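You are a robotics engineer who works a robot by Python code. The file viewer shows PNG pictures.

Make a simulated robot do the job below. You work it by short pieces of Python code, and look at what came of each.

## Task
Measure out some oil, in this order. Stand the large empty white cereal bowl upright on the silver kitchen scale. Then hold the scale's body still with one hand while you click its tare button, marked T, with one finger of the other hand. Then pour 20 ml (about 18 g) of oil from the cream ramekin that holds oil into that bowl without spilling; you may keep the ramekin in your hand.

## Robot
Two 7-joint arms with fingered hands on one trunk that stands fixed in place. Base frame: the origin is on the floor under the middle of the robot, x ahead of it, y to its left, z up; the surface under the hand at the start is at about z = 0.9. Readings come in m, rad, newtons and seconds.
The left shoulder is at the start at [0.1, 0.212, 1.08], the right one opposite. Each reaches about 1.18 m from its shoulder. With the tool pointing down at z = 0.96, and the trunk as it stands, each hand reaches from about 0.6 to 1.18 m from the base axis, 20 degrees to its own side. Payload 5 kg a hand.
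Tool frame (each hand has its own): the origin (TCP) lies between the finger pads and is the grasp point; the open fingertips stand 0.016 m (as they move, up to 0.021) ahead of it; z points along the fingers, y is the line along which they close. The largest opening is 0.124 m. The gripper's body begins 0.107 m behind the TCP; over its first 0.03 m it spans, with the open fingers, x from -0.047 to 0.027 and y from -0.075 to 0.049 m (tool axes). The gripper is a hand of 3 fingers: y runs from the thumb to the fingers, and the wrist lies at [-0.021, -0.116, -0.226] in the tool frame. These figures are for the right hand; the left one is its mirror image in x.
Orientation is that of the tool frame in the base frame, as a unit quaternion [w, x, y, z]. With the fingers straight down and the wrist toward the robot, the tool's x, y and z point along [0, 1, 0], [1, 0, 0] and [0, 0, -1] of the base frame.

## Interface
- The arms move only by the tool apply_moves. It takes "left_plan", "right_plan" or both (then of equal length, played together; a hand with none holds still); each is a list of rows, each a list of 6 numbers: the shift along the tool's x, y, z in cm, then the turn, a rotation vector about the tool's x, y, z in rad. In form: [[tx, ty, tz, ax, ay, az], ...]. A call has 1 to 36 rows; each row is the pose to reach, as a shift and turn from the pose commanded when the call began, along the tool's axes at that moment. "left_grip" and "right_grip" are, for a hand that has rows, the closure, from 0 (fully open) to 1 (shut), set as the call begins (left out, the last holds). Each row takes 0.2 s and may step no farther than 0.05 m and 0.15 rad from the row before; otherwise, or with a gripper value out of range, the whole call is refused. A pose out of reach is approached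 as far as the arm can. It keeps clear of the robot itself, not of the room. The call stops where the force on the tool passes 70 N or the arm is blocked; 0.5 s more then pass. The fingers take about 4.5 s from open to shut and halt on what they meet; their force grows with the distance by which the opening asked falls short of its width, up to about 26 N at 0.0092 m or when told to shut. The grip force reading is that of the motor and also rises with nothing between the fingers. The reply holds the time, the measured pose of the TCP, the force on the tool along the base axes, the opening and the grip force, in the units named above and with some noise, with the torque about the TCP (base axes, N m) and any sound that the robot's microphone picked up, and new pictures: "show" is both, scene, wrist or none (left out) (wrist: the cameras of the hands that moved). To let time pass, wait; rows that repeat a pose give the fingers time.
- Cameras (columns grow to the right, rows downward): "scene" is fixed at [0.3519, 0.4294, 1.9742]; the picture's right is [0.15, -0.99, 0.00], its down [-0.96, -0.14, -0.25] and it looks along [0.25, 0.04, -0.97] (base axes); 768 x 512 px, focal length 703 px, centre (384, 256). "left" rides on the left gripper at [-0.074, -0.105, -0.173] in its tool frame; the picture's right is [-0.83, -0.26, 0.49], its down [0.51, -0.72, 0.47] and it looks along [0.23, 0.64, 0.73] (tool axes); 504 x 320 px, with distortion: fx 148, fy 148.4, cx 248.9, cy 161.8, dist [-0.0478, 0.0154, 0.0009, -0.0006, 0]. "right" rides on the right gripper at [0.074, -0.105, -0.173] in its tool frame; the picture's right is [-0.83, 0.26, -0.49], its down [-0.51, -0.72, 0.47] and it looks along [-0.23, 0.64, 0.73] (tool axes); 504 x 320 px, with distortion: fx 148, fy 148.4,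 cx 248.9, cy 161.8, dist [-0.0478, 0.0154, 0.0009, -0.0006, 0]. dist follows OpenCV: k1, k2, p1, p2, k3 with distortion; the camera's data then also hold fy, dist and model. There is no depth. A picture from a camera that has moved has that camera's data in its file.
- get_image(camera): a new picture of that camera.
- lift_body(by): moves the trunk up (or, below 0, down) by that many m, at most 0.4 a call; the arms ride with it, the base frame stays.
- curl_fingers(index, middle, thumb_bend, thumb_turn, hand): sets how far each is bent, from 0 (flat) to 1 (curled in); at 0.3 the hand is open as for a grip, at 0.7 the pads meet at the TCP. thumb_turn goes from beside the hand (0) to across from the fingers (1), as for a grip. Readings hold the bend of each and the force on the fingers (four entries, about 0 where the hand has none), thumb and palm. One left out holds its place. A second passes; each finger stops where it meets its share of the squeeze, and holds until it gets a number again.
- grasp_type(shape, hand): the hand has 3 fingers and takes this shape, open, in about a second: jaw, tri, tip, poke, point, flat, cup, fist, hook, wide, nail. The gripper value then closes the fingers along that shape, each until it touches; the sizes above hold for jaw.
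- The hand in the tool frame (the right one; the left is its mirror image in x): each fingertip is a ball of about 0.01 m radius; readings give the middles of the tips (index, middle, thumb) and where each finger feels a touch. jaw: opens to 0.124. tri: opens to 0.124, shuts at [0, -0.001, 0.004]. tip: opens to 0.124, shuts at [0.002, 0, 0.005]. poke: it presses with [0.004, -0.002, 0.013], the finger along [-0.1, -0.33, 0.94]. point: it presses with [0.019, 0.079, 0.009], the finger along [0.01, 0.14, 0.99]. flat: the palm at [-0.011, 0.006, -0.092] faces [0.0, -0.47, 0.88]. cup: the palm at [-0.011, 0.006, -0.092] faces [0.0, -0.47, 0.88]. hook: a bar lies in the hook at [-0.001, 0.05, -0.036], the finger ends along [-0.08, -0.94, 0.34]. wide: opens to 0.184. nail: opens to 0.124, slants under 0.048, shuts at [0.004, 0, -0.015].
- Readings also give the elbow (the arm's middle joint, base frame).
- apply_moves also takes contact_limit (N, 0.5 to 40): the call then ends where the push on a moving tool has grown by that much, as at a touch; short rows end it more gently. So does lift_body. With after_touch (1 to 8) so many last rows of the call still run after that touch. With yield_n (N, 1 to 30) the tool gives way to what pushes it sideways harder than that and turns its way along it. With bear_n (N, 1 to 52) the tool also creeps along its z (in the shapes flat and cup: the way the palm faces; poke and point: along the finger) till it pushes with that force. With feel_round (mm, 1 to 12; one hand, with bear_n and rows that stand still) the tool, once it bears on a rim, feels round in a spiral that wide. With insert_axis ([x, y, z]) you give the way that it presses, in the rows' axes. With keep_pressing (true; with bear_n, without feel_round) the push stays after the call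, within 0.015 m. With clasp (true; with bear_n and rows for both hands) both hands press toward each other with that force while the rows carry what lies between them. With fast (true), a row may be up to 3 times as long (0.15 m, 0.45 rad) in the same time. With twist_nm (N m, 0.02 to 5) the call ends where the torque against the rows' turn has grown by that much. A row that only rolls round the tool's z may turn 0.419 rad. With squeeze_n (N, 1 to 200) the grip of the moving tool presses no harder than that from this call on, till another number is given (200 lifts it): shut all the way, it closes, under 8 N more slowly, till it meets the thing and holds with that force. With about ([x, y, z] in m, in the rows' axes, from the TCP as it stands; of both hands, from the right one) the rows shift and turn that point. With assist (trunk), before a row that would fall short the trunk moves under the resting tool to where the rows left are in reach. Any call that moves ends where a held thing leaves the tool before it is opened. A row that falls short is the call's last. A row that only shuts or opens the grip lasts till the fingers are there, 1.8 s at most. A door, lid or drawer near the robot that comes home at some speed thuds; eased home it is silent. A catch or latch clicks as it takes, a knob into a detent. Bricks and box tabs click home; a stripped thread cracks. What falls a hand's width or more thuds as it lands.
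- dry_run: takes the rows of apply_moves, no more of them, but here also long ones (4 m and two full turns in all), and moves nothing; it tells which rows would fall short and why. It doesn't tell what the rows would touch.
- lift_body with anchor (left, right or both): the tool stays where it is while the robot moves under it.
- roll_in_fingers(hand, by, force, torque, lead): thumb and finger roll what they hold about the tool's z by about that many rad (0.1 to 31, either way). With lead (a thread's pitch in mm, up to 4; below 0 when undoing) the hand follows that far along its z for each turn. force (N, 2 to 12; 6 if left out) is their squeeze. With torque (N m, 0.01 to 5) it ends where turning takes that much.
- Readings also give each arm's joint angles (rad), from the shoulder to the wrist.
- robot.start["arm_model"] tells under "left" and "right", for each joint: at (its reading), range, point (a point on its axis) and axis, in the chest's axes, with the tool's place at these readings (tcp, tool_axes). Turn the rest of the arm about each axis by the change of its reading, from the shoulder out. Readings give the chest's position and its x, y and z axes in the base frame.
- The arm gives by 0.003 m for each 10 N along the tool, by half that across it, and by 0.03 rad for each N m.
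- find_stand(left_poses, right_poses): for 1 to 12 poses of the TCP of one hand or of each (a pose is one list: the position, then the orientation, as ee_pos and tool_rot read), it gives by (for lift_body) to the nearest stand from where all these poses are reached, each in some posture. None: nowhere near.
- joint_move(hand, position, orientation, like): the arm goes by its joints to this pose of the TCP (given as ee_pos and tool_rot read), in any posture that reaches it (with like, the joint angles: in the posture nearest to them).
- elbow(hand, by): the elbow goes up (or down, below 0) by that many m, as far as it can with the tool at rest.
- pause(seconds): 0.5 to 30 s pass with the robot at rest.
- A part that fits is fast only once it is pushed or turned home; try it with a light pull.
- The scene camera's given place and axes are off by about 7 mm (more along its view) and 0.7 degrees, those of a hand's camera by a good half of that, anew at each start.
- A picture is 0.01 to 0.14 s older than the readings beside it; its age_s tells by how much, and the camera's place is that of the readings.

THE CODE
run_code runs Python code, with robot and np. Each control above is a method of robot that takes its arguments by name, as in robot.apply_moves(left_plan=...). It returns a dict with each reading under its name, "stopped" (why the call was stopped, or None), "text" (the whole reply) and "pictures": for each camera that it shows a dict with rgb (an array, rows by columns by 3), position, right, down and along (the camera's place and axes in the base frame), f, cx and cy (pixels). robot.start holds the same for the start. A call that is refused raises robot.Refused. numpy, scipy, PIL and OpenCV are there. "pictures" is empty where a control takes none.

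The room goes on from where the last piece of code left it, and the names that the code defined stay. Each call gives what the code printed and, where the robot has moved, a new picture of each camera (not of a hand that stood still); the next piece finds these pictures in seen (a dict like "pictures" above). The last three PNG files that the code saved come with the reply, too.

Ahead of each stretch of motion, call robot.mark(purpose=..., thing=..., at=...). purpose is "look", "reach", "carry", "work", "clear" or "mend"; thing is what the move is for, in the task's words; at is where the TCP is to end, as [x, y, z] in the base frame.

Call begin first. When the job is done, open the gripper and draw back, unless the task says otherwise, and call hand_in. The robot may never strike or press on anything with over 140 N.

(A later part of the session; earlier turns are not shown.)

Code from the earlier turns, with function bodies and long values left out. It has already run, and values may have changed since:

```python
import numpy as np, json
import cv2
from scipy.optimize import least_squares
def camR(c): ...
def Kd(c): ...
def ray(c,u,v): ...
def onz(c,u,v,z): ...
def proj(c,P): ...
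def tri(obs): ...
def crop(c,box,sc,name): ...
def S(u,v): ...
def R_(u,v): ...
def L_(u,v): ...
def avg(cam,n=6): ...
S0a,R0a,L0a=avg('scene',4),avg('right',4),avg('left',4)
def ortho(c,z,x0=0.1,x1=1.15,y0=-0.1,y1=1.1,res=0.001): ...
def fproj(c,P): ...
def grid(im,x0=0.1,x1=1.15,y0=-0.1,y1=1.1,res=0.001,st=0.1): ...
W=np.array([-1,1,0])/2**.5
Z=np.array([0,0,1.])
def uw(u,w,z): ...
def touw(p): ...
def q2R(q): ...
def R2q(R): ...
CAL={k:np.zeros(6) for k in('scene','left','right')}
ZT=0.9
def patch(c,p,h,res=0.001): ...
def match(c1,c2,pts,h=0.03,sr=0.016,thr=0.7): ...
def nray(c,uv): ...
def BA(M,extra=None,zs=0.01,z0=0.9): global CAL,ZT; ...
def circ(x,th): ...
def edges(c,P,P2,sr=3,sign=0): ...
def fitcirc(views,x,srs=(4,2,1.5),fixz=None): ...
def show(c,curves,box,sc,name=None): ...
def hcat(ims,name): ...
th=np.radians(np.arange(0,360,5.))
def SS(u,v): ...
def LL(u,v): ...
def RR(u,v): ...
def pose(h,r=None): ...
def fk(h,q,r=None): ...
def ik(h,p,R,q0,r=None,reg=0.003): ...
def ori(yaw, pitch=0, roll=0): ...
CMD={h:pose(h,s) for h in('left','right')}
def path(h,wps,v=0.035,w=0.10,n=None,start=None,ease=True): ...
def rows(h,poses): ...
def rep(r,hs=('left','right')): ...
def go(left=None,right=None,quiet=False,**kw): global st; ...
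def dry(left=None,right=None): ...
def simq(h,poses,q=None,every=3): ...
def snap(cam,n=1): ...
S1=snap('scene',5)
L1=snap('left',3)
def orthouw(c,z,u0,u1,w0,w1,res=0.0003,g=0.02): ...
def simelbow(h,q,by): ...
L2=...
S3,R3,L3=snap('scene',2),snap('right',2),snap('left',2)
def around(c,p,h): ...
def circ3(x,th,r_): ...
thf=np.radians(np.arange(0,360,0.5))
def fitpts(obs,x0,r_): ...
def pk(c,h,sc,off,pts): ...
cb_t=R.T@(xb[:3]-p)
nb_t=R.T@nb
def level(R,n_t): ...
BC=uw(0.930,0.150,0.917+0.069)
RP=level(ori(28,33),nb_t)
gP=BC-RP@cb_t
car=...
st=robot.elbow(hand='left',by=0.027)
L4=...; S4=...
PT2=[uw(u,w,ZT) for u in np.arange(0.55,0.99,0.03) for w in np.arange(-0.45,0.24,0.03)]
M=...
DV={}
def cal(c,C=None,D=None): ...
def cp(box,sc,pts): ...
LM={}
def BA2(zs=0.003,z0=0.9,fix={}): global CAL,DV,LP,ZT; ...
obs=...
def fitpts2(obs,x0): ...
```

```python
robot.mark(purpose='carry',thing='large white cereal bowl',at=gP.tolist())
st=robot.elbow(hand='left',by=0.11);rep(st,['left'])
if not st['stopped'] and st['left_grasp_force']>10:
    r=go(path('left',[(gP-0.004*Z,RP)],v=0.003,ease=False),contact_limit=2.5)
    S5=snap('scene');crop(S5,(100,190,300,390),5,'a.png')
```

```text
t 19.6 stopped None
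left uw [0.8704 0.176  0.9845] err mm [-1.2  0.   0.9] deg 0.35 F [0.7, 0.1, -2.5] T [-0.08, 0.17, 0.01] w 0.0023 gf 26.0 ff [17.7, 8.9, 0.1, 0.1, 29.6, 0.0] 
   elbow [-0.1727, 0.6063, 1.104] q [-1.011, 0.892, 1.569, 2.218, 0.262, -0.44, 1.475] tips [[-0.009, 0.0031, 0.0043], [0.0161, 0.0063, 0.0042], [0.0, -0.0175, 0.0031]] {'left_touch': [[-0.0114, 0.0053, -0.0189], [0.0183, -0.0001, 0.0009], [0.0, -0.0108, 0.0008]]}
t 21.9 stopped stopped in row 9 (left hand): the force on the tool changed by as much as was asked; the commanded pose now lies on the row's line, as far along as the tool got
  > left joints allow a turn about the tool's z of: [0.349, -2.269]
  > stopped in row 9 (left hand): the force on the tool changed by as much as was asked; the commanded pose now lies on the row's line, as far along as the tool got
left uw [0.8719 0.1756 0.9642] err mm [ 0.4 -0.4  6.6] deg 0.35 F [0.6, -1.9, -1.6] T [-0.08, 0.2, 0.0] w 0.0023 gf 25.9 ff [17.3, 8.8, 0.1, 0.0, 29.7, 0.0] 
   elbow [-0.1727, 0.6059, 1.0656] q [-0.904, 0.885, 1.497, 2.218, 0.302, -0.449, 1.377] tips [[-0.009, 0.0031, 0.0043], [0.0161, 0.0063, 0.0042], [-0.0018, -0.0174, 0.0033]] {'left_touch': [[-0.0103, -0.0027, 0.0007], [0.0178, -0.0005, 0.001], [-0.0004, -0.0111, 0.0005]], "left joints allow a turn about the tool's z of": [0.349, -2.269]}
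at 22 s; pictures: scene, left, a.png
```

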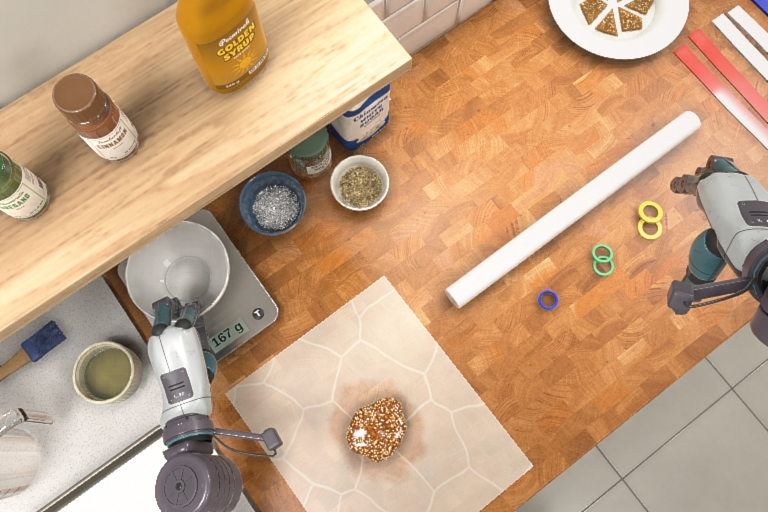

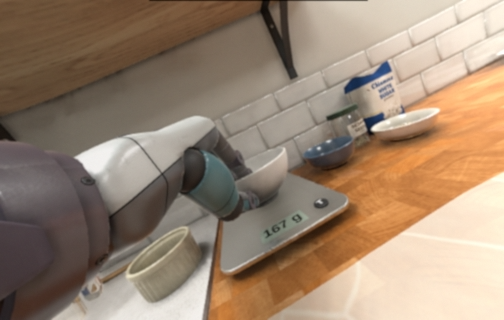

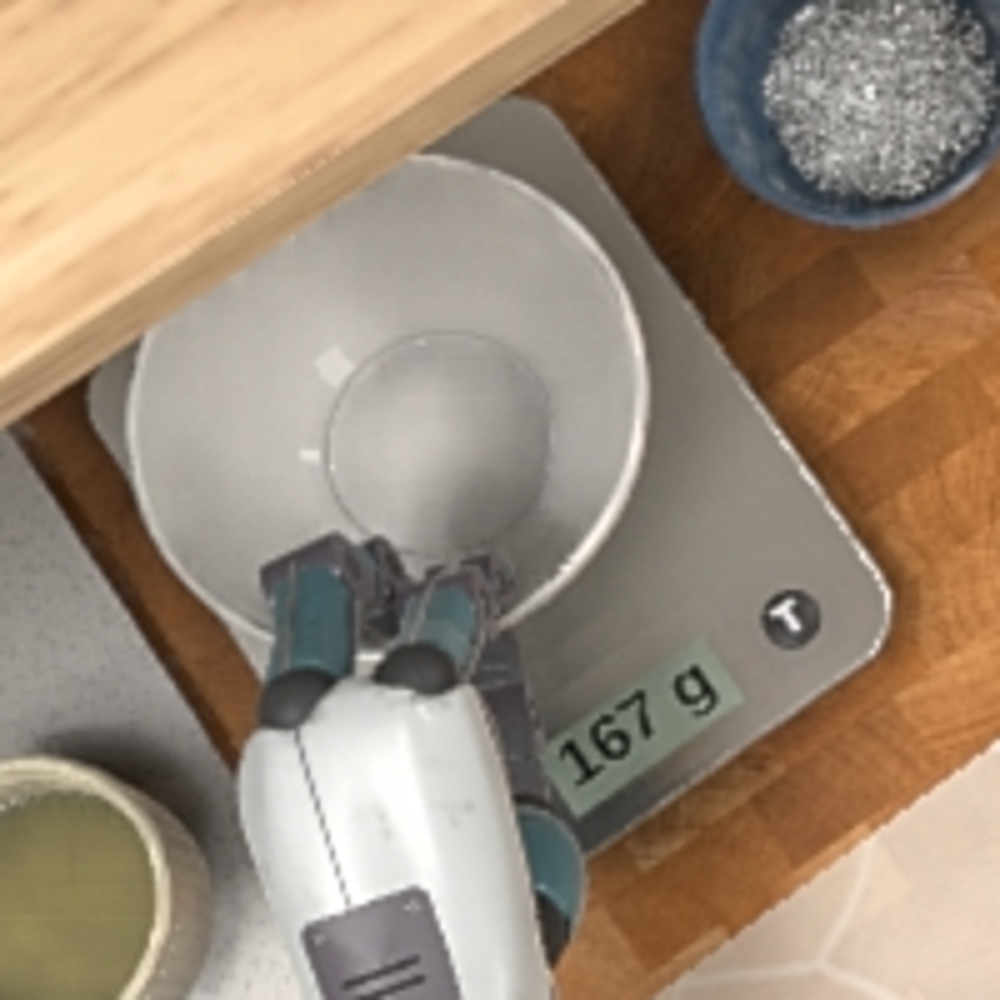

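```python
BT=uw(0.8245,0.098,0.923)
pk_t=np.array([0.004,-0.002,0.013])-0.01*np.array([-0.1,-0.33,0.94])   # middle of the poking tip
for yaw,pit in((72,33),(80,30),(80,36),(88,33)):
    RT=ori(yaw,pit);pT=BT+0.01*Z-RT@pk_t
    pr=path('right',[(uw(0.72,-0.06,1.09),ori(yaw*.72,pit*.8)),(pT+0.04*Z-0.01*RT[:,2],RT)])
    print(yaw,pit,len(pr));simq('right',pr+[(pT-0.004*Z,RT)],every=6);dry(right=pr+[(pT-0.004*Z,RT)])
RH=ori(38,18);pH=uw(0.829,0.208,0.930)-RH@[0.003,0.0225,0.005];print(touw(pH),touw(pH+RH@[0,-0.0235,0.004]))
p0,R0_=CMD['left'];out=(p0-BC)*[1,1,0];out/=np.linalg.norm(out)
wl=[(p0+0.032*Z+0.017*out,R0_),(uw(0.812,0.198,0.992),ori(35,32)),(pH+0.008*Z,RH)]
simq('left',path('left',wl,v=0.015));
```

```text
72 33 19
0 0.0 [ 2.49  0.22 -1.1   1.83  1.28 -1.99  1.44] elbow [ 0.188  -0.5931  1.2194] wrist [ 0.4366 -0.2802  1.4108]
6 0.0 [ 2.43  0.03 -1.18  1.87  1.02 -1.62  1.29] elbow [ 0.2657 -0.5361  1.1881] wrist [ 0.4677 -0.1688  1.3316]
12 0.0 [ 2.3  -0.17 -1.32  1.74  0.74 -1.14  1.08] elbow [ 0.3309 -0.4678  1.1221] wrist [ 0.5403 -0.0897  1.2196]
18 0.0 [ 2.17 -0.36 -1.46  1.45  0.67 -0.72  0.91] elbow [ 0.3732 -0.3842  1.0569] wrist [ 0.6329 -0.0292  1.1097]
19 0.0 [ 2.09 -0.37 -1.51  1.43  0.58 -0.69  0.93] elbow [ 0.3721 -0.3794  1.021 ] wrist [ 0.6378 -0.0267  1.0574]
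every row is in reach
right fingertips at the last pose, as now bent (base frame): [[0.529, 0.71, 0.966], [0.553, 0.703, 0.965], [0.5, 0.592, 0.89]]
80 30 19
0 0.0 [ 2.48  0.22 -1.09  1.83  1.28 -2.    1.43] elbow [ 0.1894 -0.5932  1.2166] wrist [ 0.4364 -0.2811  1.4112]
6 0.0 [ 2.4   0.04 -1.15  1.86  1.05 -1.61  1.22] elbow [ 0.2634 -0.5416  1.1792] wrist [ 0.4689 -0.1825  1.3378]
12 0.0 [ 2.26 -0.16 -1.28  1.71  0.86 -1.1   0.91] elbow [ 0.3288 -0.4736  1.1079] wrist [ 0.5517 -0.1111  1.2312]
18 0.0 [ 2.14 -0.37 -1.4   1.37  0.96 -0.66  0.55] elbow [ 0.3737 -0.3815  1.0478] wrist [ 0.6586 -0.0503  1.1215]
19 0.0 [ 2.07 -0.37 -1.45  1.36  0.88 -0.62  0.56] elbow [ 0.3721 -0.3775  1.015 ] wrist [ 0.6627 -0.0475  1.0689]
every row is in reach
right fingertips at the last pose, as now bent (base frame): [[0.521, 0.713, 0.963], [0.546, 0.71, 0.962], [0.508, 0.588, 0.893]]
80 36 20
0 0.0 [ 2.49  0.22 -1.1   1.83  1.28 -1.99  1.44] elbow [ 0.188  -0.5937  1.2179] wrist [ 0.4358 -0.2815  1.4112]
6 0.0 [ 2.44  0.08 -1.18  1.89  1.05 -1.59  1.28] elbow [ 0.2484 -0.5521  1.1932] wrist [ 0.4564 -0.1886  1.3378]
12 0.0 [ 2.3  -0.09 -1.31  1.8   0.77 -1.09  1.03] elbow [ 0.3114 -0.4976  1.1218] wrist [ 0.5244 -0.1238  1.2274]
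18 0.0 [ 2.16 -0.32 -1.46  1.46  0.78 -0.57  0.76] elbow [ 0.3645 -0.406   1.0537] wrist [ 0.6393 -0.0623  1.1057]
20 0.0 [ 2.07 -0.34 -1.51  1.41  0.71 -0.51  0.75] elbow [ 0.3663 -0.3925  1.0135] wrist [ 0.6517 -0.0552  1.0455]
every row is in reach
right fingertips at the last pose, as now bent (base frame): [[0.52, 0.709, 0.969], [0.545, 0.706, 0.969], [0.509, 0.592, 0.886]]
88 33 20
0 0.0 [ 2.49  0.23 -1.1   1.83  1.28 -1.99  1.43] elbow [ 0.1878 -0.5941  1.2172] wrist [ 0.4355 -0.2825  1.4117]
6 0.0 [ 2.4   0.08 -1.13  1.88  1.07 -1.61  1.21] elbow [ 0.2496 -0.5565  1.1766] wrist [ 0.4565 -0.2028  1.345 ]
12 0.0 [ 2.25 -0.09 -1.24  1.77  0.88 -1.08  0.86] elbow [ 0.3109 -0.5012  1.1011] wrist [ 0.5335 -0.1443  1.2402]
18 0.0 [ 2.11 -0.33 -1.38  1.37  1.14 -0.58  0.3 ] elbow [ 0.3669 -0.3968  1.0338] wrist [ 0.6664 -0.0814  1.118 ]
20 0.0 [ 2.03 -0.36 -1.43  1.32  1.14 -0.51  0.23] elbow [ 0.3678 -0.3831  1.    ] wrist [ 0.6794 -0.0734  1.0574]
every row is in reach
right fingertips at the last pose, as now bent (base frame): [[0.512, 0.711, 0.966], [0.537, 0.712, 0.965], [0.517, 0.59, 0.89]]
[0.8059 0.2078 0.9278] [0.7849 0.2104 0.9167]
0 0.0 [-0.92  0.89  1.52  2.22  0.32 -0.45  1.37] elbow [0.3051 0.5505 1.0683] wrist [0.6522 0.2756 1.0543]
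3 0.0 [-1.02  0.84  1.64  2.26  0.42 -0.47  1.35] elbow [0.2859 0.5527 1.1022] wrist [0.6337 0.2786 1.0864]
6 0.0 [-1.15  0.8   1.78  2.35  0.66 -0.68  1.2 ] elbow [0.27   0.5494 1.149 ] wrist [0.6016 0.2568 1.1226]
9 0.0 [-1.15  0.84  1.79  2.31  0.88 -0.8   1.05] elbow [0.2902 0.5474 1.1456] wrist [0.6207 0.2532 1.1232]
11 0.0 [-1.15  0.87  1.77  2.29  0.92 -0.83  1.03] elbow [0.3009 0.5462 1.1427] wrist [0.63   0.2509 1.1145]
at 22 s; pictures: scene
```

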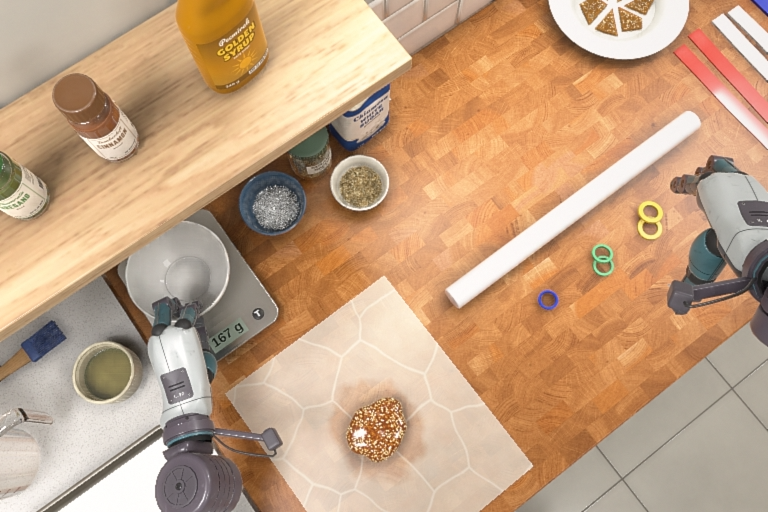

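```python
robot.mark(purpose='clear',thing='large white cereal bowl',at=wl[0][0].tolist())
r=go([(p0-0.0005*Z+0.002*out,R0_)],left_grip=0.8)
if r['left_gripper_width']<0.02: r=go([CMD['left']]*2)
RT=ori(80,28);pT=BT+0.01*Z-RT@pk_t
robot.mark(purpose='reach',thing='tare button T',at=pT.tolist())
st=robot.grasp_type(shape='poke',hand='right');rep(st)
print(touw(pT+np.array(st['right_fingertips'])@RT.T))
S5=snap('scene');crop(S5,(100,190,300,390),4,'a.png')
```

```text
t 22.6 stopped None
  > left joints allow a turn about the tool's z of: [0.349, -2.269]
left uw [0.8695 0.1769 0.9641] err mm [-0.6  0.5  0.4] deg 0.0 F [1.5, 0.4, 2.2] T [-0.04, 0.03, -0.02] w 0.006 gf 0.1 ff [1.4, 1.3, 0.0, 0.1, 1.2, 0.0] 
   elbow [-0.1694, 0.6022, 1.0644] q [-0.906, 0.883, 1.497, 2.218, 0.304, -0.447, 1.375] tips [[-0.0091, 0.006, 0.0049], [0.0155, 0.009, 0.0053], [-0.0001, -0.0193, 0.0031]] {'left_touch': [[-0.0117, 0.007, -0.0198], [0.0184, 0.0024, 0.0011], [0.0001, -0.0097, 0.0028]], "left joints allow a turn about the tool's z of": [0.349, -2.269]}
t 23.4 stopped None
  > left joints allow a turn about the tool's z of: [0.349, -2.269]
left uw [0.8693 0.1772 0.9639] err mm [-0.8  0.8  0.2] deg 0.3 F [-0.4, 0.1, -0.9] T [-0.01, 0.01, 0.01] w 0.0279 gf 0.1 ff [0.1, 0.1, 0.1, 0.0, 0.0, 0.0] 
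   elbow [-0.1758, 0.6053, 1.0635] q [-0.902, 0.881, 1.496, 2.22, 0.3, -0.447, 1.377] tips [[-0.0076, 0.0219, 0.0049], [0.0163, 0.0225, 0.004], [0.0, -0.0256, 0.0037]] {'left_mean force': [0.16, -0.02, 0.24], "left joints allow a turn about the tool's z of": [0.349, -2.269]}
t 25.0 stopped None
left uw [0.8692 0.1773 0.964 ] err mm [-0.9  0.9  0.3] deg 0.3 F [-0.2, 0.2, 0.1] T [0.0, -0.01, 0.03] w 0.0281 gf 0.1 ff [0.0, 0.0, 0.0, 0.0, 0.1, 0.0] 
   elbow [-0.1759, 0.6046, 1.0652] q [-0.904, 0.881, 1.496, 2.22, 0.3, -0.447, 1.377] tips [[-0.0076, 0.0219, 0.0049], [0.0163, 0.0225, 0.004], [0.0004, -0.0241, 0.0028]] {}
right uw [ 0.5326 -0.3545  1.187 ] err mm [ 0.1  0.1 -1.3] deg 0.16 F [0.0, -0.1, 0.0] T [0.0, -0.02, 0.02] w 0.0 gf 0.0 ff [0.1, 0.0, 0.0, 0.1, 0.1, 0.1] 
   elbow [0.5535, -0.2872, 1.2155] q [2.482, 0.23, -1.093, 1.829, 1.283, -2.018, 1.442] tips [[0.0039, 0.0101, 0.0066], [-0.0127, -0.003, -0.0496], [0.0146, -0.0004, -0.0447]] {}
[[0.8326 0.1024 0.9345]
 [0.8111 0.067  0.978 ]
 [0.7992 0.092  0.9748]]
at 25 s; pictures: scene, right, left, a.png
```

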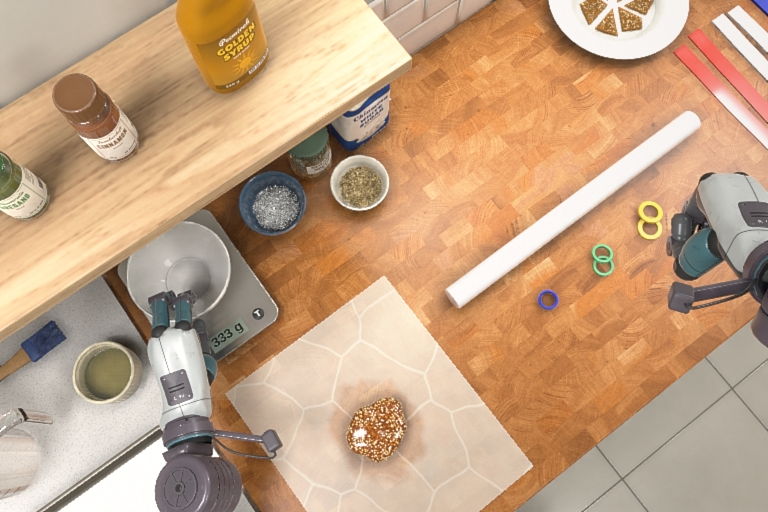

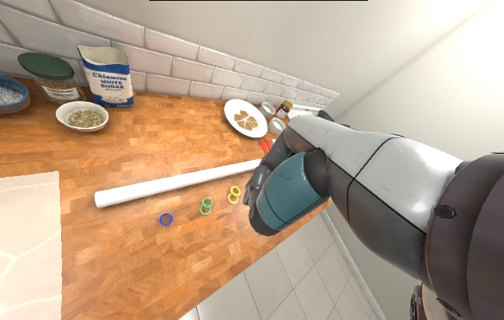

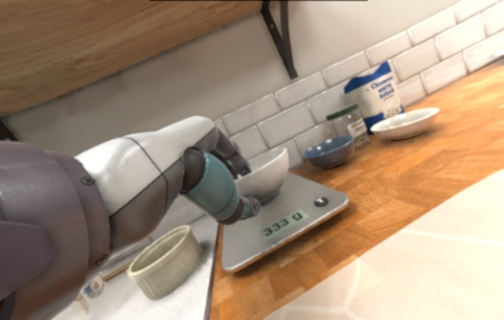

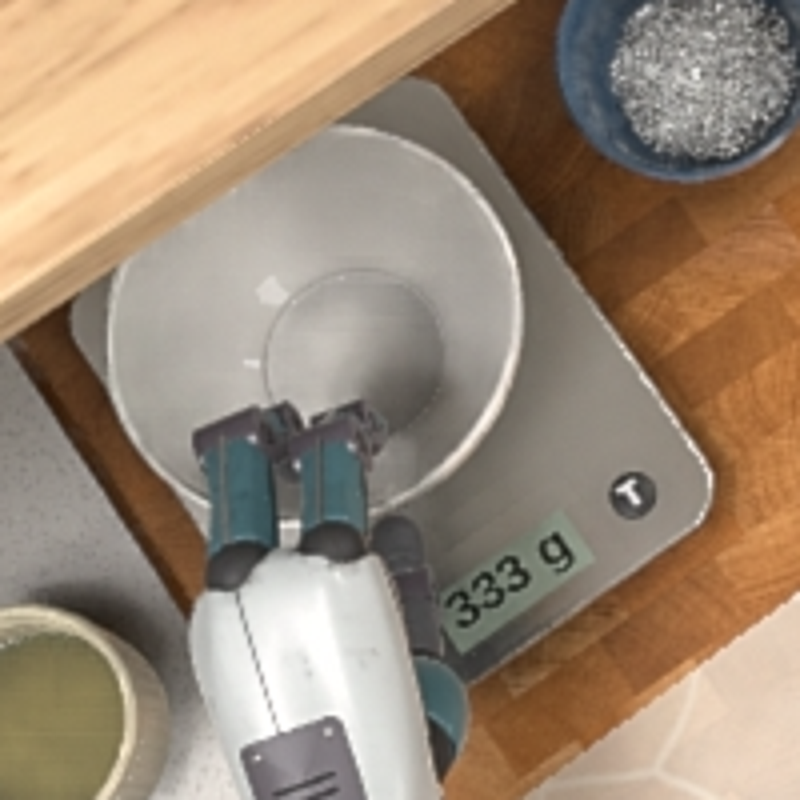

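```python
RH=ori(38,16);pH=uw(0.805,0.209,0.931)
wl=[(p0+0.036*Z+0.019*out,R0_),(uw(0.810,0.198,0.996),ori(35,32)),(pH+0.010*Z,RH)]
pr=path('right',[(uw(0.72,-0.06,1.09),ori(58,23)),(pT+0.025*Z-0.004*RT[:,2],RT)])
pll=path('left',wl,n=len(pr))
robot.mark(purpose='reach',thing="scale's body and its tare button T",at=pH.tolist())
r=go(pll,pr)
S6,R6,L6=snap('scene',3),snap('right',3),snap('left',3)
crop(S6,(100,190,340,430),5,'a.png');crop(R6,(60,120,300,300),6,'b.png');crop(L6,(190,130,400,300),6,'c.png')
```

```text
t 30.3 stopped None
  > left joints allow a turn about the tool's z of: [2.967, -1.571]
  > right joints allow a turn about the tool's z of: [0.349, -0.175]
left uw [0.8044 0.2109 0.941 ] err mm [-0.6  1.9 -0. ] deg 0.38 F [0.5, 0.1, -0.8] T [-0.01, -0.01, 0.02] w 0.0273 gf 0.1 ff [0.0, 0.0, 0.1, 0.0, 0.0, 0.0] 
   elbow [-0.1652, 0.6083, 1.0394] q [-0.803, 0.902, 1.658, 2.276, 1.002, -1.063, 0.805] tips [[-0.0076, 0.0219, 0.0049], [0.0163, 0.0225, 0.004], [0.0004, -0.023, 0.0031]] {"left joints allow a turn about the tool's z of": [2.967, -1.571]}
right uw [0.8244 0.0903 0.9611] err mm [ 0.9 -0.9 -3. ] deg 0.35 F [0.0, -0.1, -0.1] T [0.0, 0.0, 0.0] w 0.0 gf 0.0 ff [0.0, 0.0, 0.0, 0.0, 0.0, 0.1] 
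   elbow [0.5307, -0.0045, 1.1297] q [2.358, -0.375, -1.616, 1.346, 1.066, -0.485, 0.737] tips [[0.0047, -0.0009, 0.0047], [-0.0134, -0.0041, -0.0561], [0.0083, -0.0046, -0.0503]] {"right joints allow a turn about the tool's z of": [0.349, -0.175]}
at 30 s; pictures: scene, right, left, a.png, b.png, c.png
```

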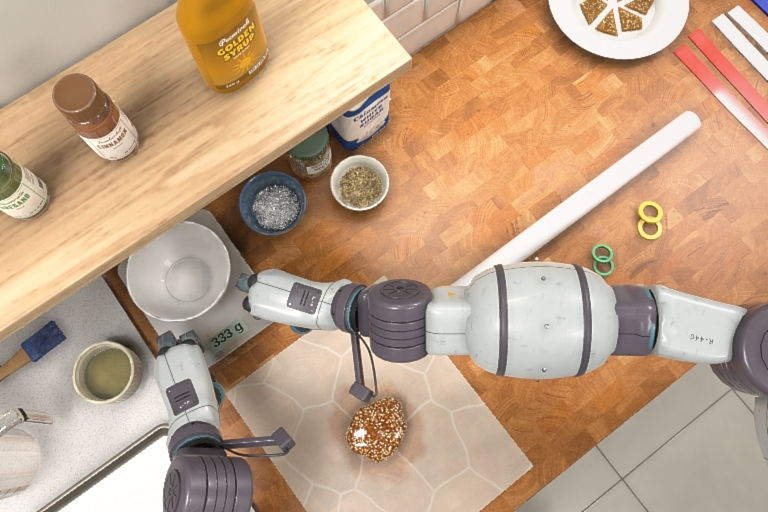

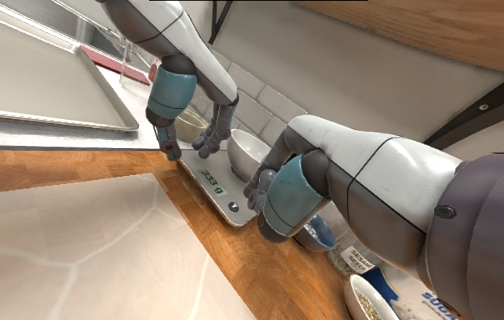

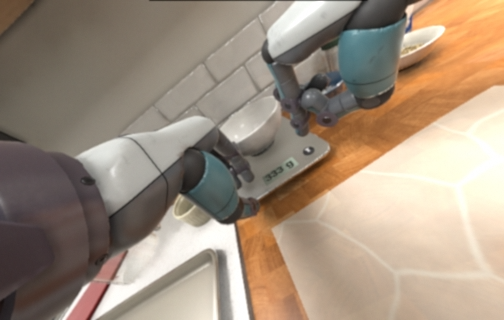

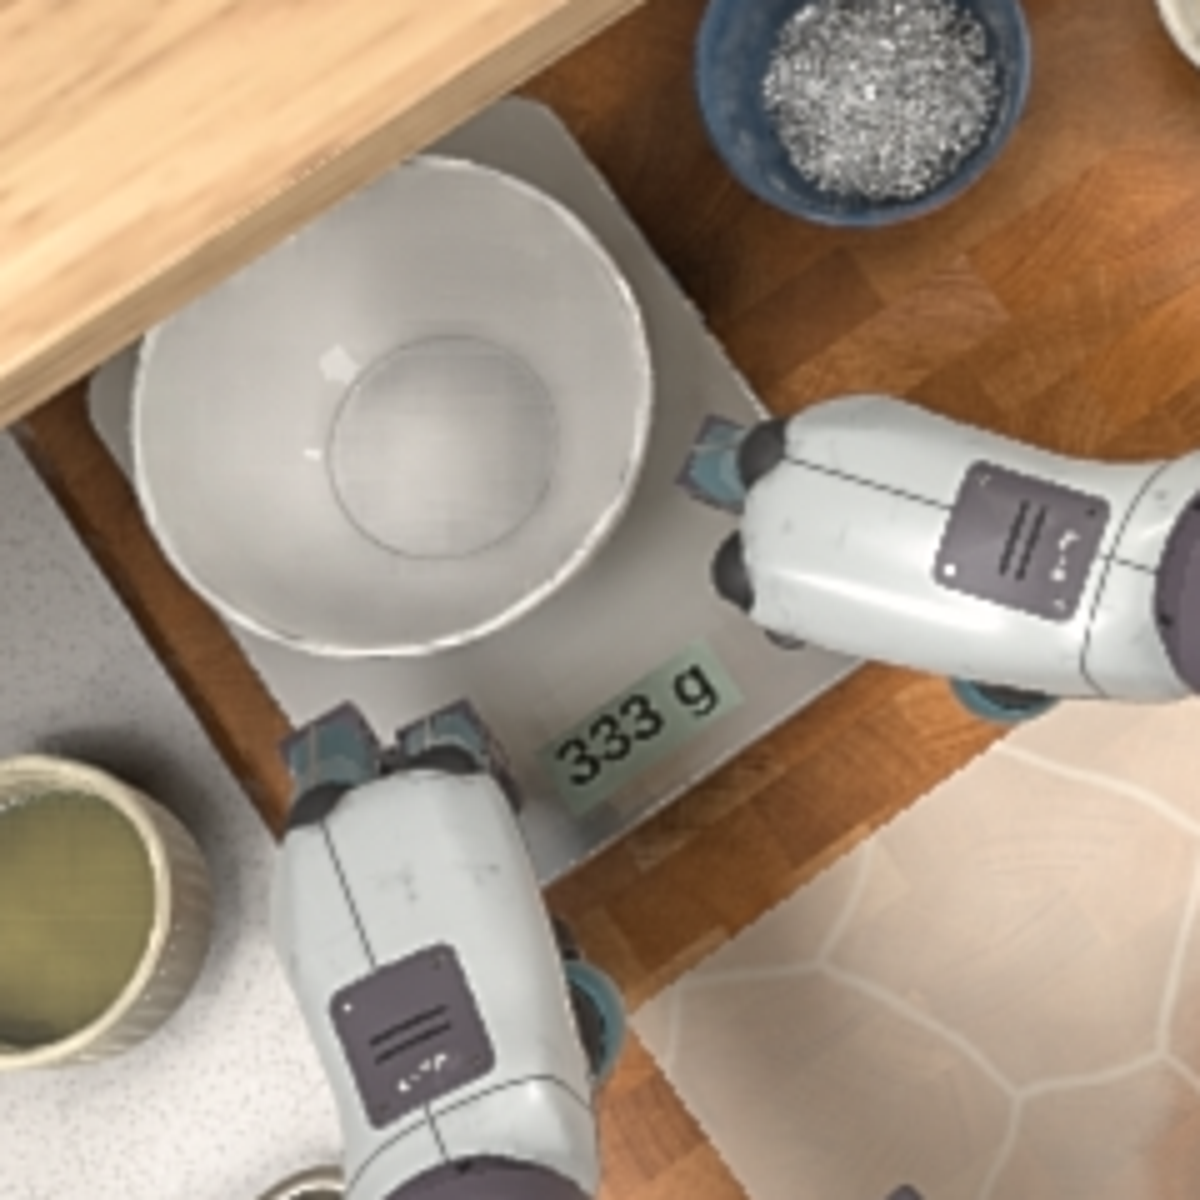

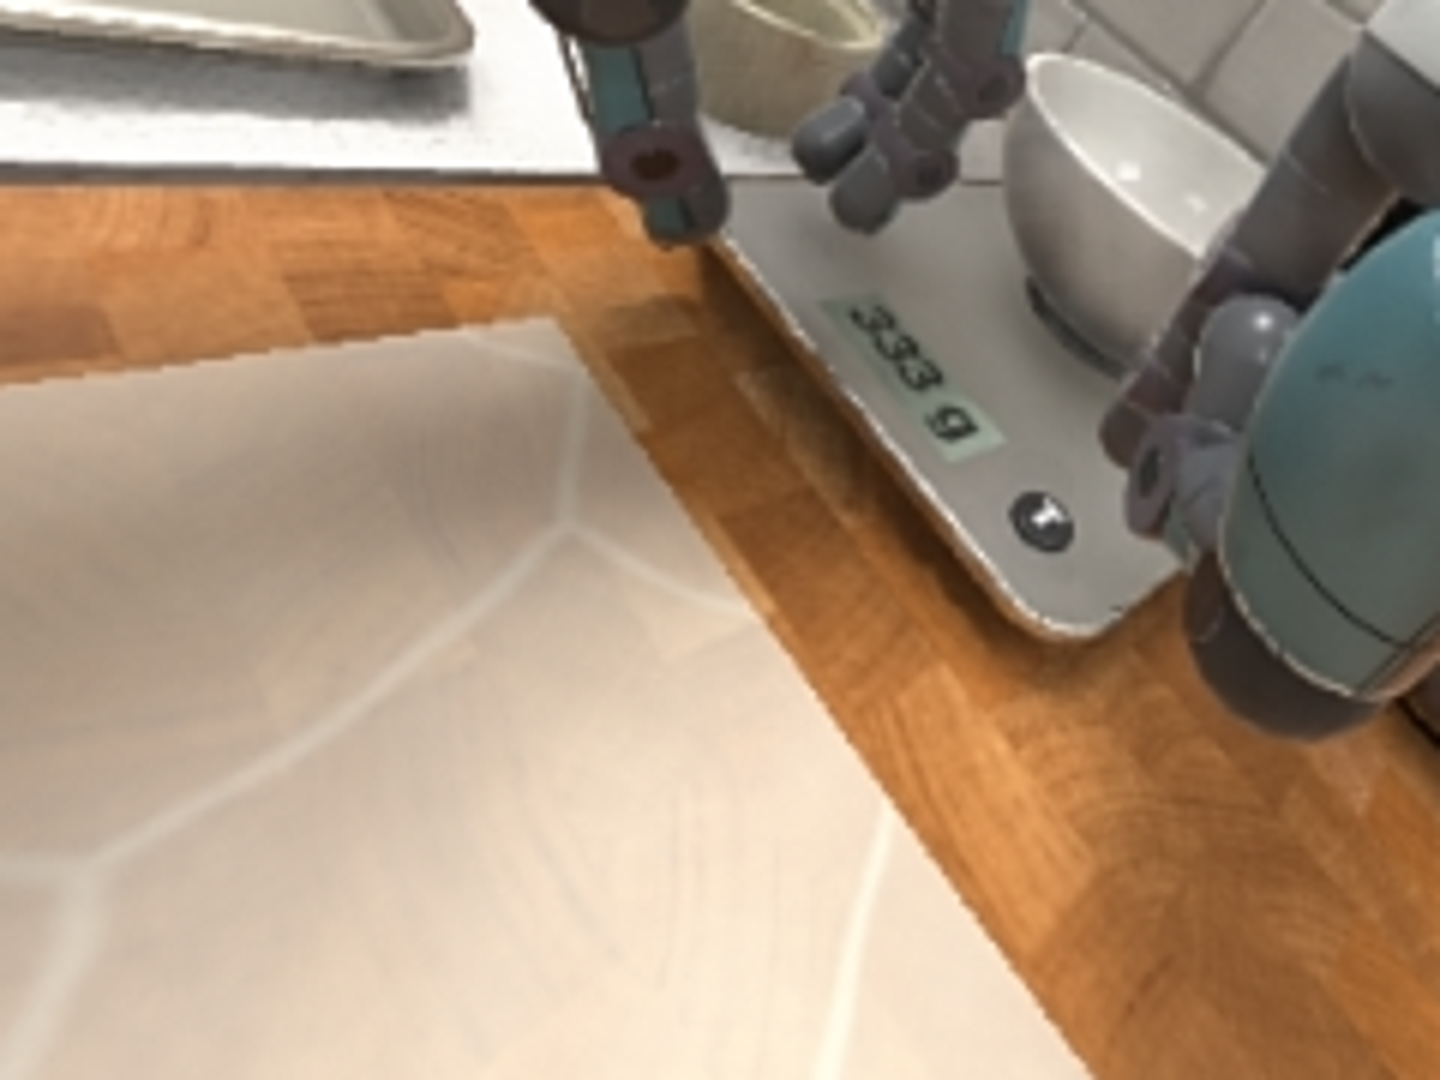

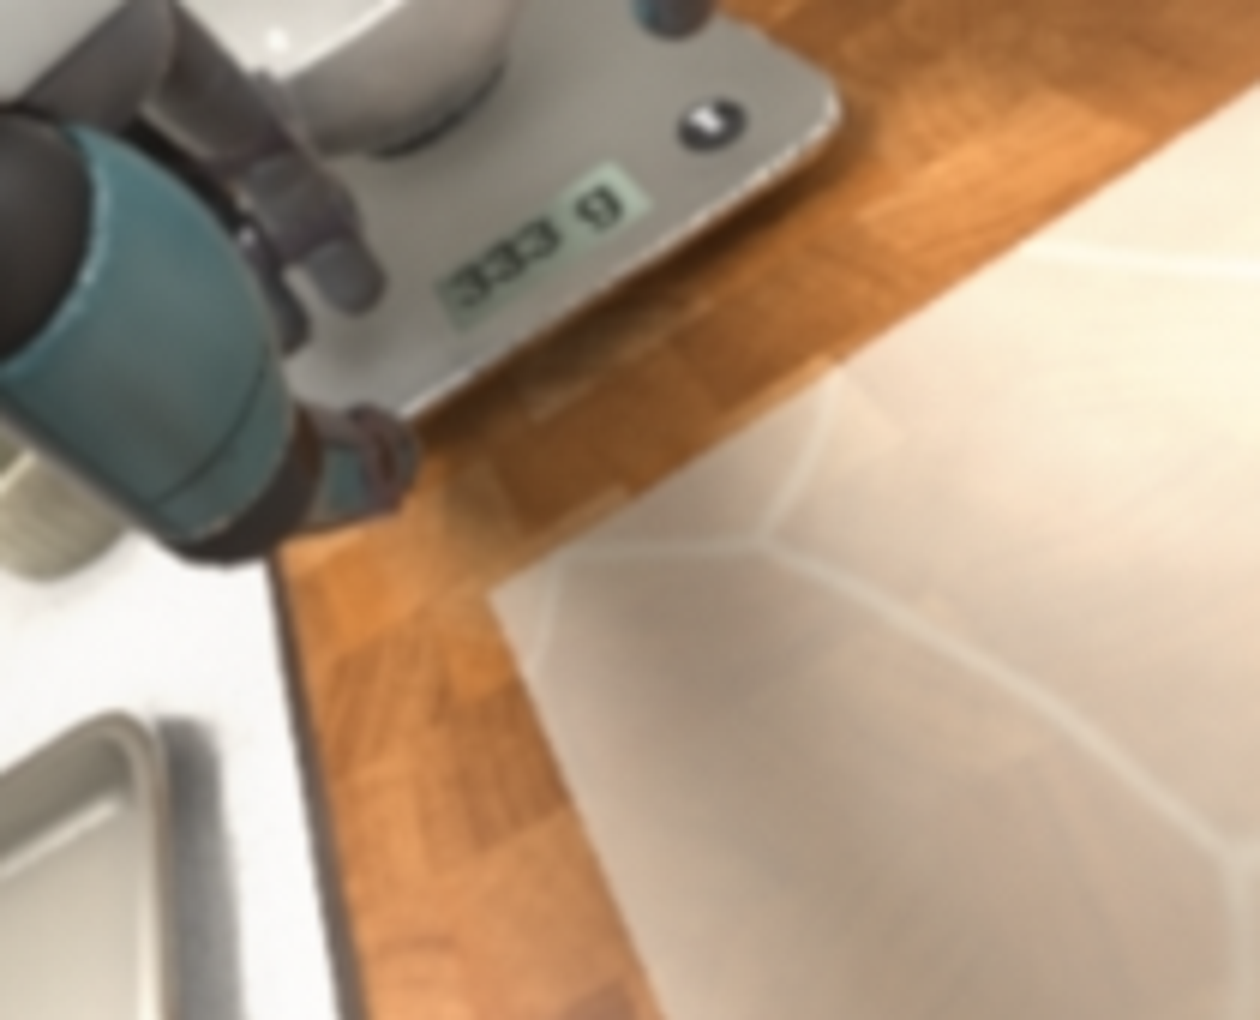

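```python
robot.mark(purpose='work',thing="scale's body",at=pH.tolist())
r=go(path('left',[(pH-0.006*Z-0.001*W,RH)],v=0.002,ease=False),contact_limit=3.5)
S7,R7,L7=snap('scene',1),snap('right',1),snap('left',1)
crop(R7,(130,110,280,240),8,'b.png')
for n,a,b in zip(('d2','d3','T'),cp((60,120),6,[(1009,443),(953,464),(1046,514)]),cp((190,130),6,[(611,162),(651,202),(709,119)])):
    LM[n]+=[(R6,a),(L6,b)]
for Lx in(L6,R6):
    c=cal(Lx);pts=[p for p in PT2 if np.linalg.norm((p-c['position'])[:2])<1.5*(c['position'][2]-0.9)]
    m=match(S5 if Lx is R6 else S6,Lx,pts,h=0.022,sr=0.008,thr=.65);print(len(pts),len(m),np.median([k[6] for k in m],0) if m else None);M+=m
m=match(L6,R6,pts,h=0.022,sr=0.008,thr=.65);M+=m;print(len(m))
BA2()
tp,e=tri([(cal(R6),*cp((60,120),6,(1137,436))),(cal(L6),*cp((190,130),6,(674,3)))]);print('tip',touw(tp),e)
p,R=pose('right');print(touw(p+R@st['right_fingertips'][0]))
```

```text
t 32.9 stopped stopped in row 9 (left hand): the force on the tool changed by as much as was asked; the commanded pose now lies on the row's line, as far along as the tool got
  > left joints allow a turn about the tool's z of: [2.967, -1.571]
  > stopped in row 9 (left hand): the force on the tool changed by as much as was asked; the commanded pose now lies on the row's line, as far along as the tool got
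left uw [0.8028 0.2101 0.9283] err mm [-2.2  2.1  3.3] deg 0.4 F [0.1, 1.2, 2.5] T [0.06, -0.03, 0.02] w 0.0267 gf 0.0 ff [0.1, 2.2, 0.0, 0.1, 0.1, 0.0] 
   elbow [-0.1629, 0.6105, 1.0393] q [-0.794, 0.895, 1.621, 2.283, 0.97, -1.045, 0.82] tips [[-0.0076, 0.0219, 0.0049], [0.0153, 0.0227, 0.0054], [0.0001, -0.0245, 0.0027]] {'left_touch': [None, [0.0108, 0.0197, 0.0157], None], "left joints allow a turn about the tool's z of": [2.967, -1.571]}
124 4 [0.0002 0.     0.    ]
143 10 [-0.0013 -0.004   0.    ]
8
[(118, np.float64(0.44)), (143, np.float64(0.61)), (94, np.float64(0.61)), (78, np.float64(0.71)), (82, np.float64(0.8)), (140, np.float64(0.66)), (22, np.float64(1.1)), (24, np.float64(1.3)), (8, np.float64(0.43)), (4, np.float64(0.37)), (10, np.float64(0.35)), (8, np.float64(0.37))]
[ 0.2 -0.1 -0.2  0.1 -0.2  0.3  0.2 -0.  -0.  -0.   0.  -0.4 -0.   0.1 -0.  -0.3 -0.2 -0.4  0.4 -0.   0.  -0.  -0.1  0.  -0.  -0.   0.2  0.1 -0.2 -0.   0.2
  0.2  0.1  0.2 -0.3  0. ]
{'scene': array([-0.0056, -0.0003,  0.0005,  0.0065,  0.0011, -0.    ]), 'left': array([ 0.0022,  0.0004, -0.0042, -0.0025,  0.0038, -0.0018]), 'right': array([-0.0006,  0.0002,  0.003 , -0.0026, -0.0021,  0.0027])}
0.9009925277630478
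[[-0.0001  0.0005 -0.0002 -0.0018 -0.0007  0.0006]
 [ 0.0001 -0.0001  0.0001 -0.0008 -0.0022 -0.0021]
 [-0.0007 -0.0012  0.0003  0.0006 -0.0001 -0.0024]
 [ 0.0001  0.0004  0.0003 -0.0001  0.0009  0.0036]
 [ 0.0004  0.0009 -0.0001 -0.0002  0.0011  0.0026]
 [ 0.0004  0.0003 -0.0003 -0.0009  0.0008 -0.0011]
 [-0.0001 -0.0002 -0.0007  0.001   0.0003 -0.0009]
 [ 0.     -0.0005  0.0004  0.0013  0.0003 -0.0001]]
{'d1': array([0.8363, 0.1835, 0.9193]), 'd2': array([0.8363, 0.1227, 0.9188]), 'd3': array([0.8115, 0.1229, 0.9204]), 'd4': array([0.8116, 0.1834, 0.9188]), 'T': array([0.8235, 0.0984, 0.9224])}
tip [0.8244 0.0935 0.9569] [array([ 0.2, -0.1]), array([0.1, 0.2])]
[0.8225 0.095  0.9569]
at 33 s; pictures: scene, left, b.png
```

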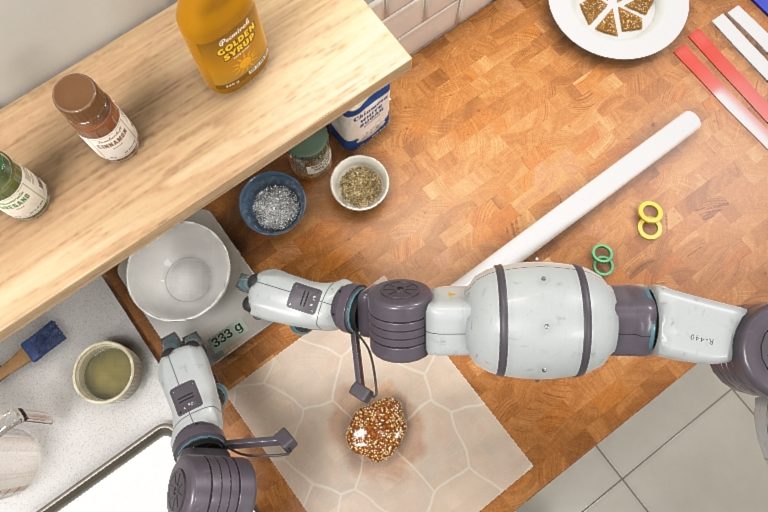

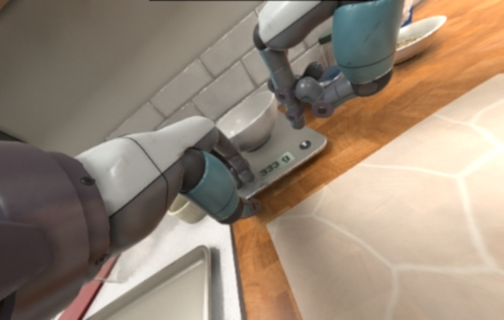

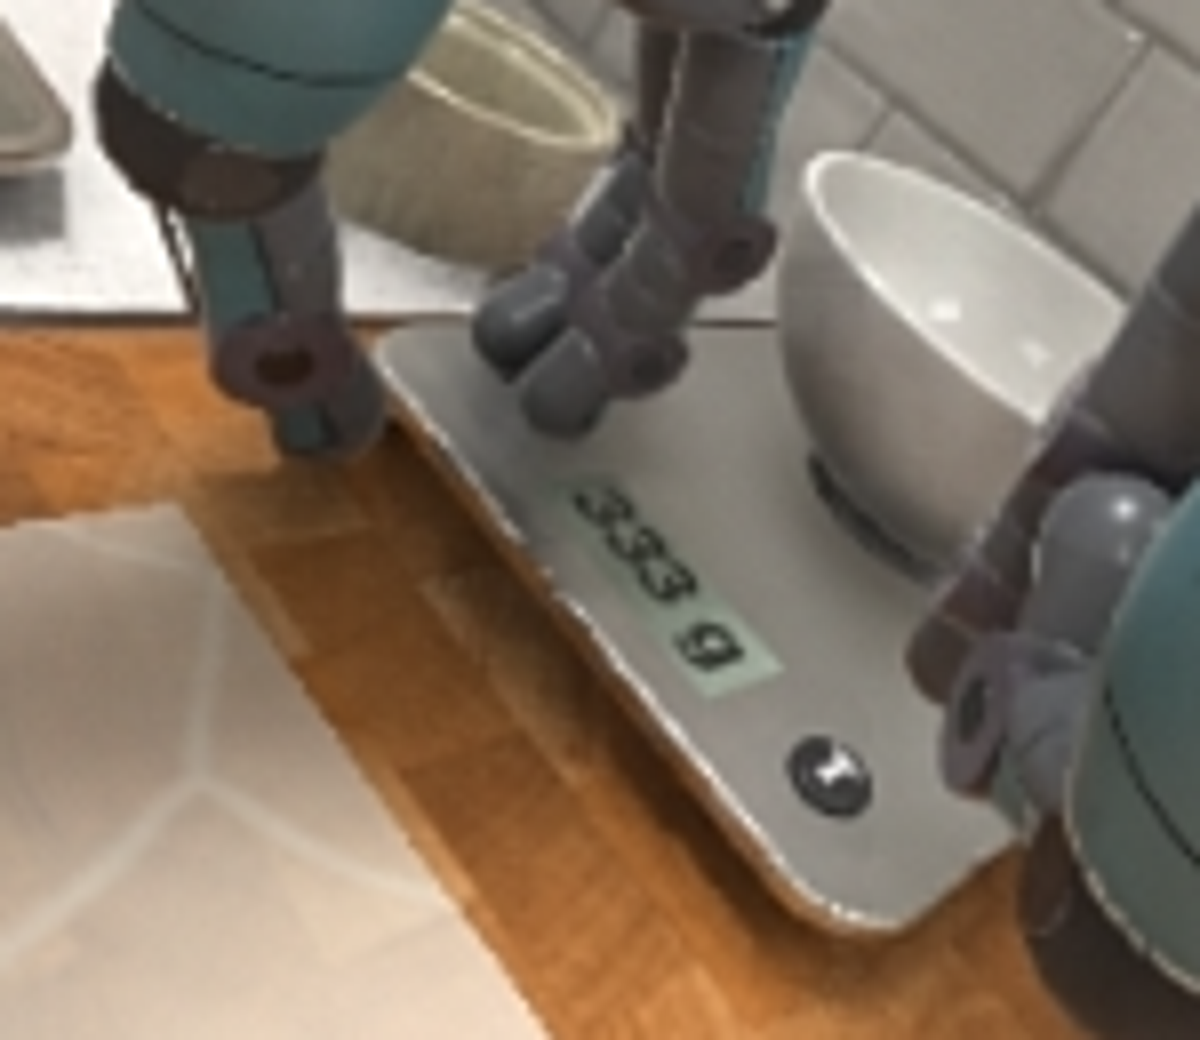

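```python
robot.mark(purpose='work',thing="scale's body",at=CMD['left'][0].tolist())
r=go([CMD['left']]*8,left_grip=0.95,squeeze_n=3,bear_n=7,keep_pressing=True)
S7,R7=snap('scene',1),snap('right',1)
crop(R7,(130,110,280,240),8,'b.png');crop(S7,(100,190,340,430),4,'a.png')
```

```text
t 35.8 stopped None
  > left joints allow a turn about the tool's z of: [2.967, -1.571]
left uw [0.8038 0.2098 0.9294] err mm [ 1.  -0.3  1.1] deg 0.59 F [1.7, -0.1, 9.1] T [0.0, -0.19, 0.01] w 0.0138 gf 2.6 ff [7.9, 0.4, 0.0, 0.0, 0.6, 0.0] 
   elbow [-0.1645, 0.6086, 1.0316] q [-0.791, 0.895, 1.62, 2.283, 0.969, -1.04, 0.82] tips [[-0.0089, 0.0143, 0.0055], [0.0152, 0.015, 0.0041], [-0.0009, -0.0155, 0.0032]] {'left_mean force': [0.41, 0.78, 7.24], 'left_still pressing with': 7, 'left_touch': [[-0.0128, 0.0152, 0.0152], [0.0085, 0.0109, 0.0151], [0.0005, -0.0072, 0.0086]], "left joints allow a turn about the tool's z of": [2.967, -1.571]}
at 36 s; pictures: scene, left, b.png, a.png
```

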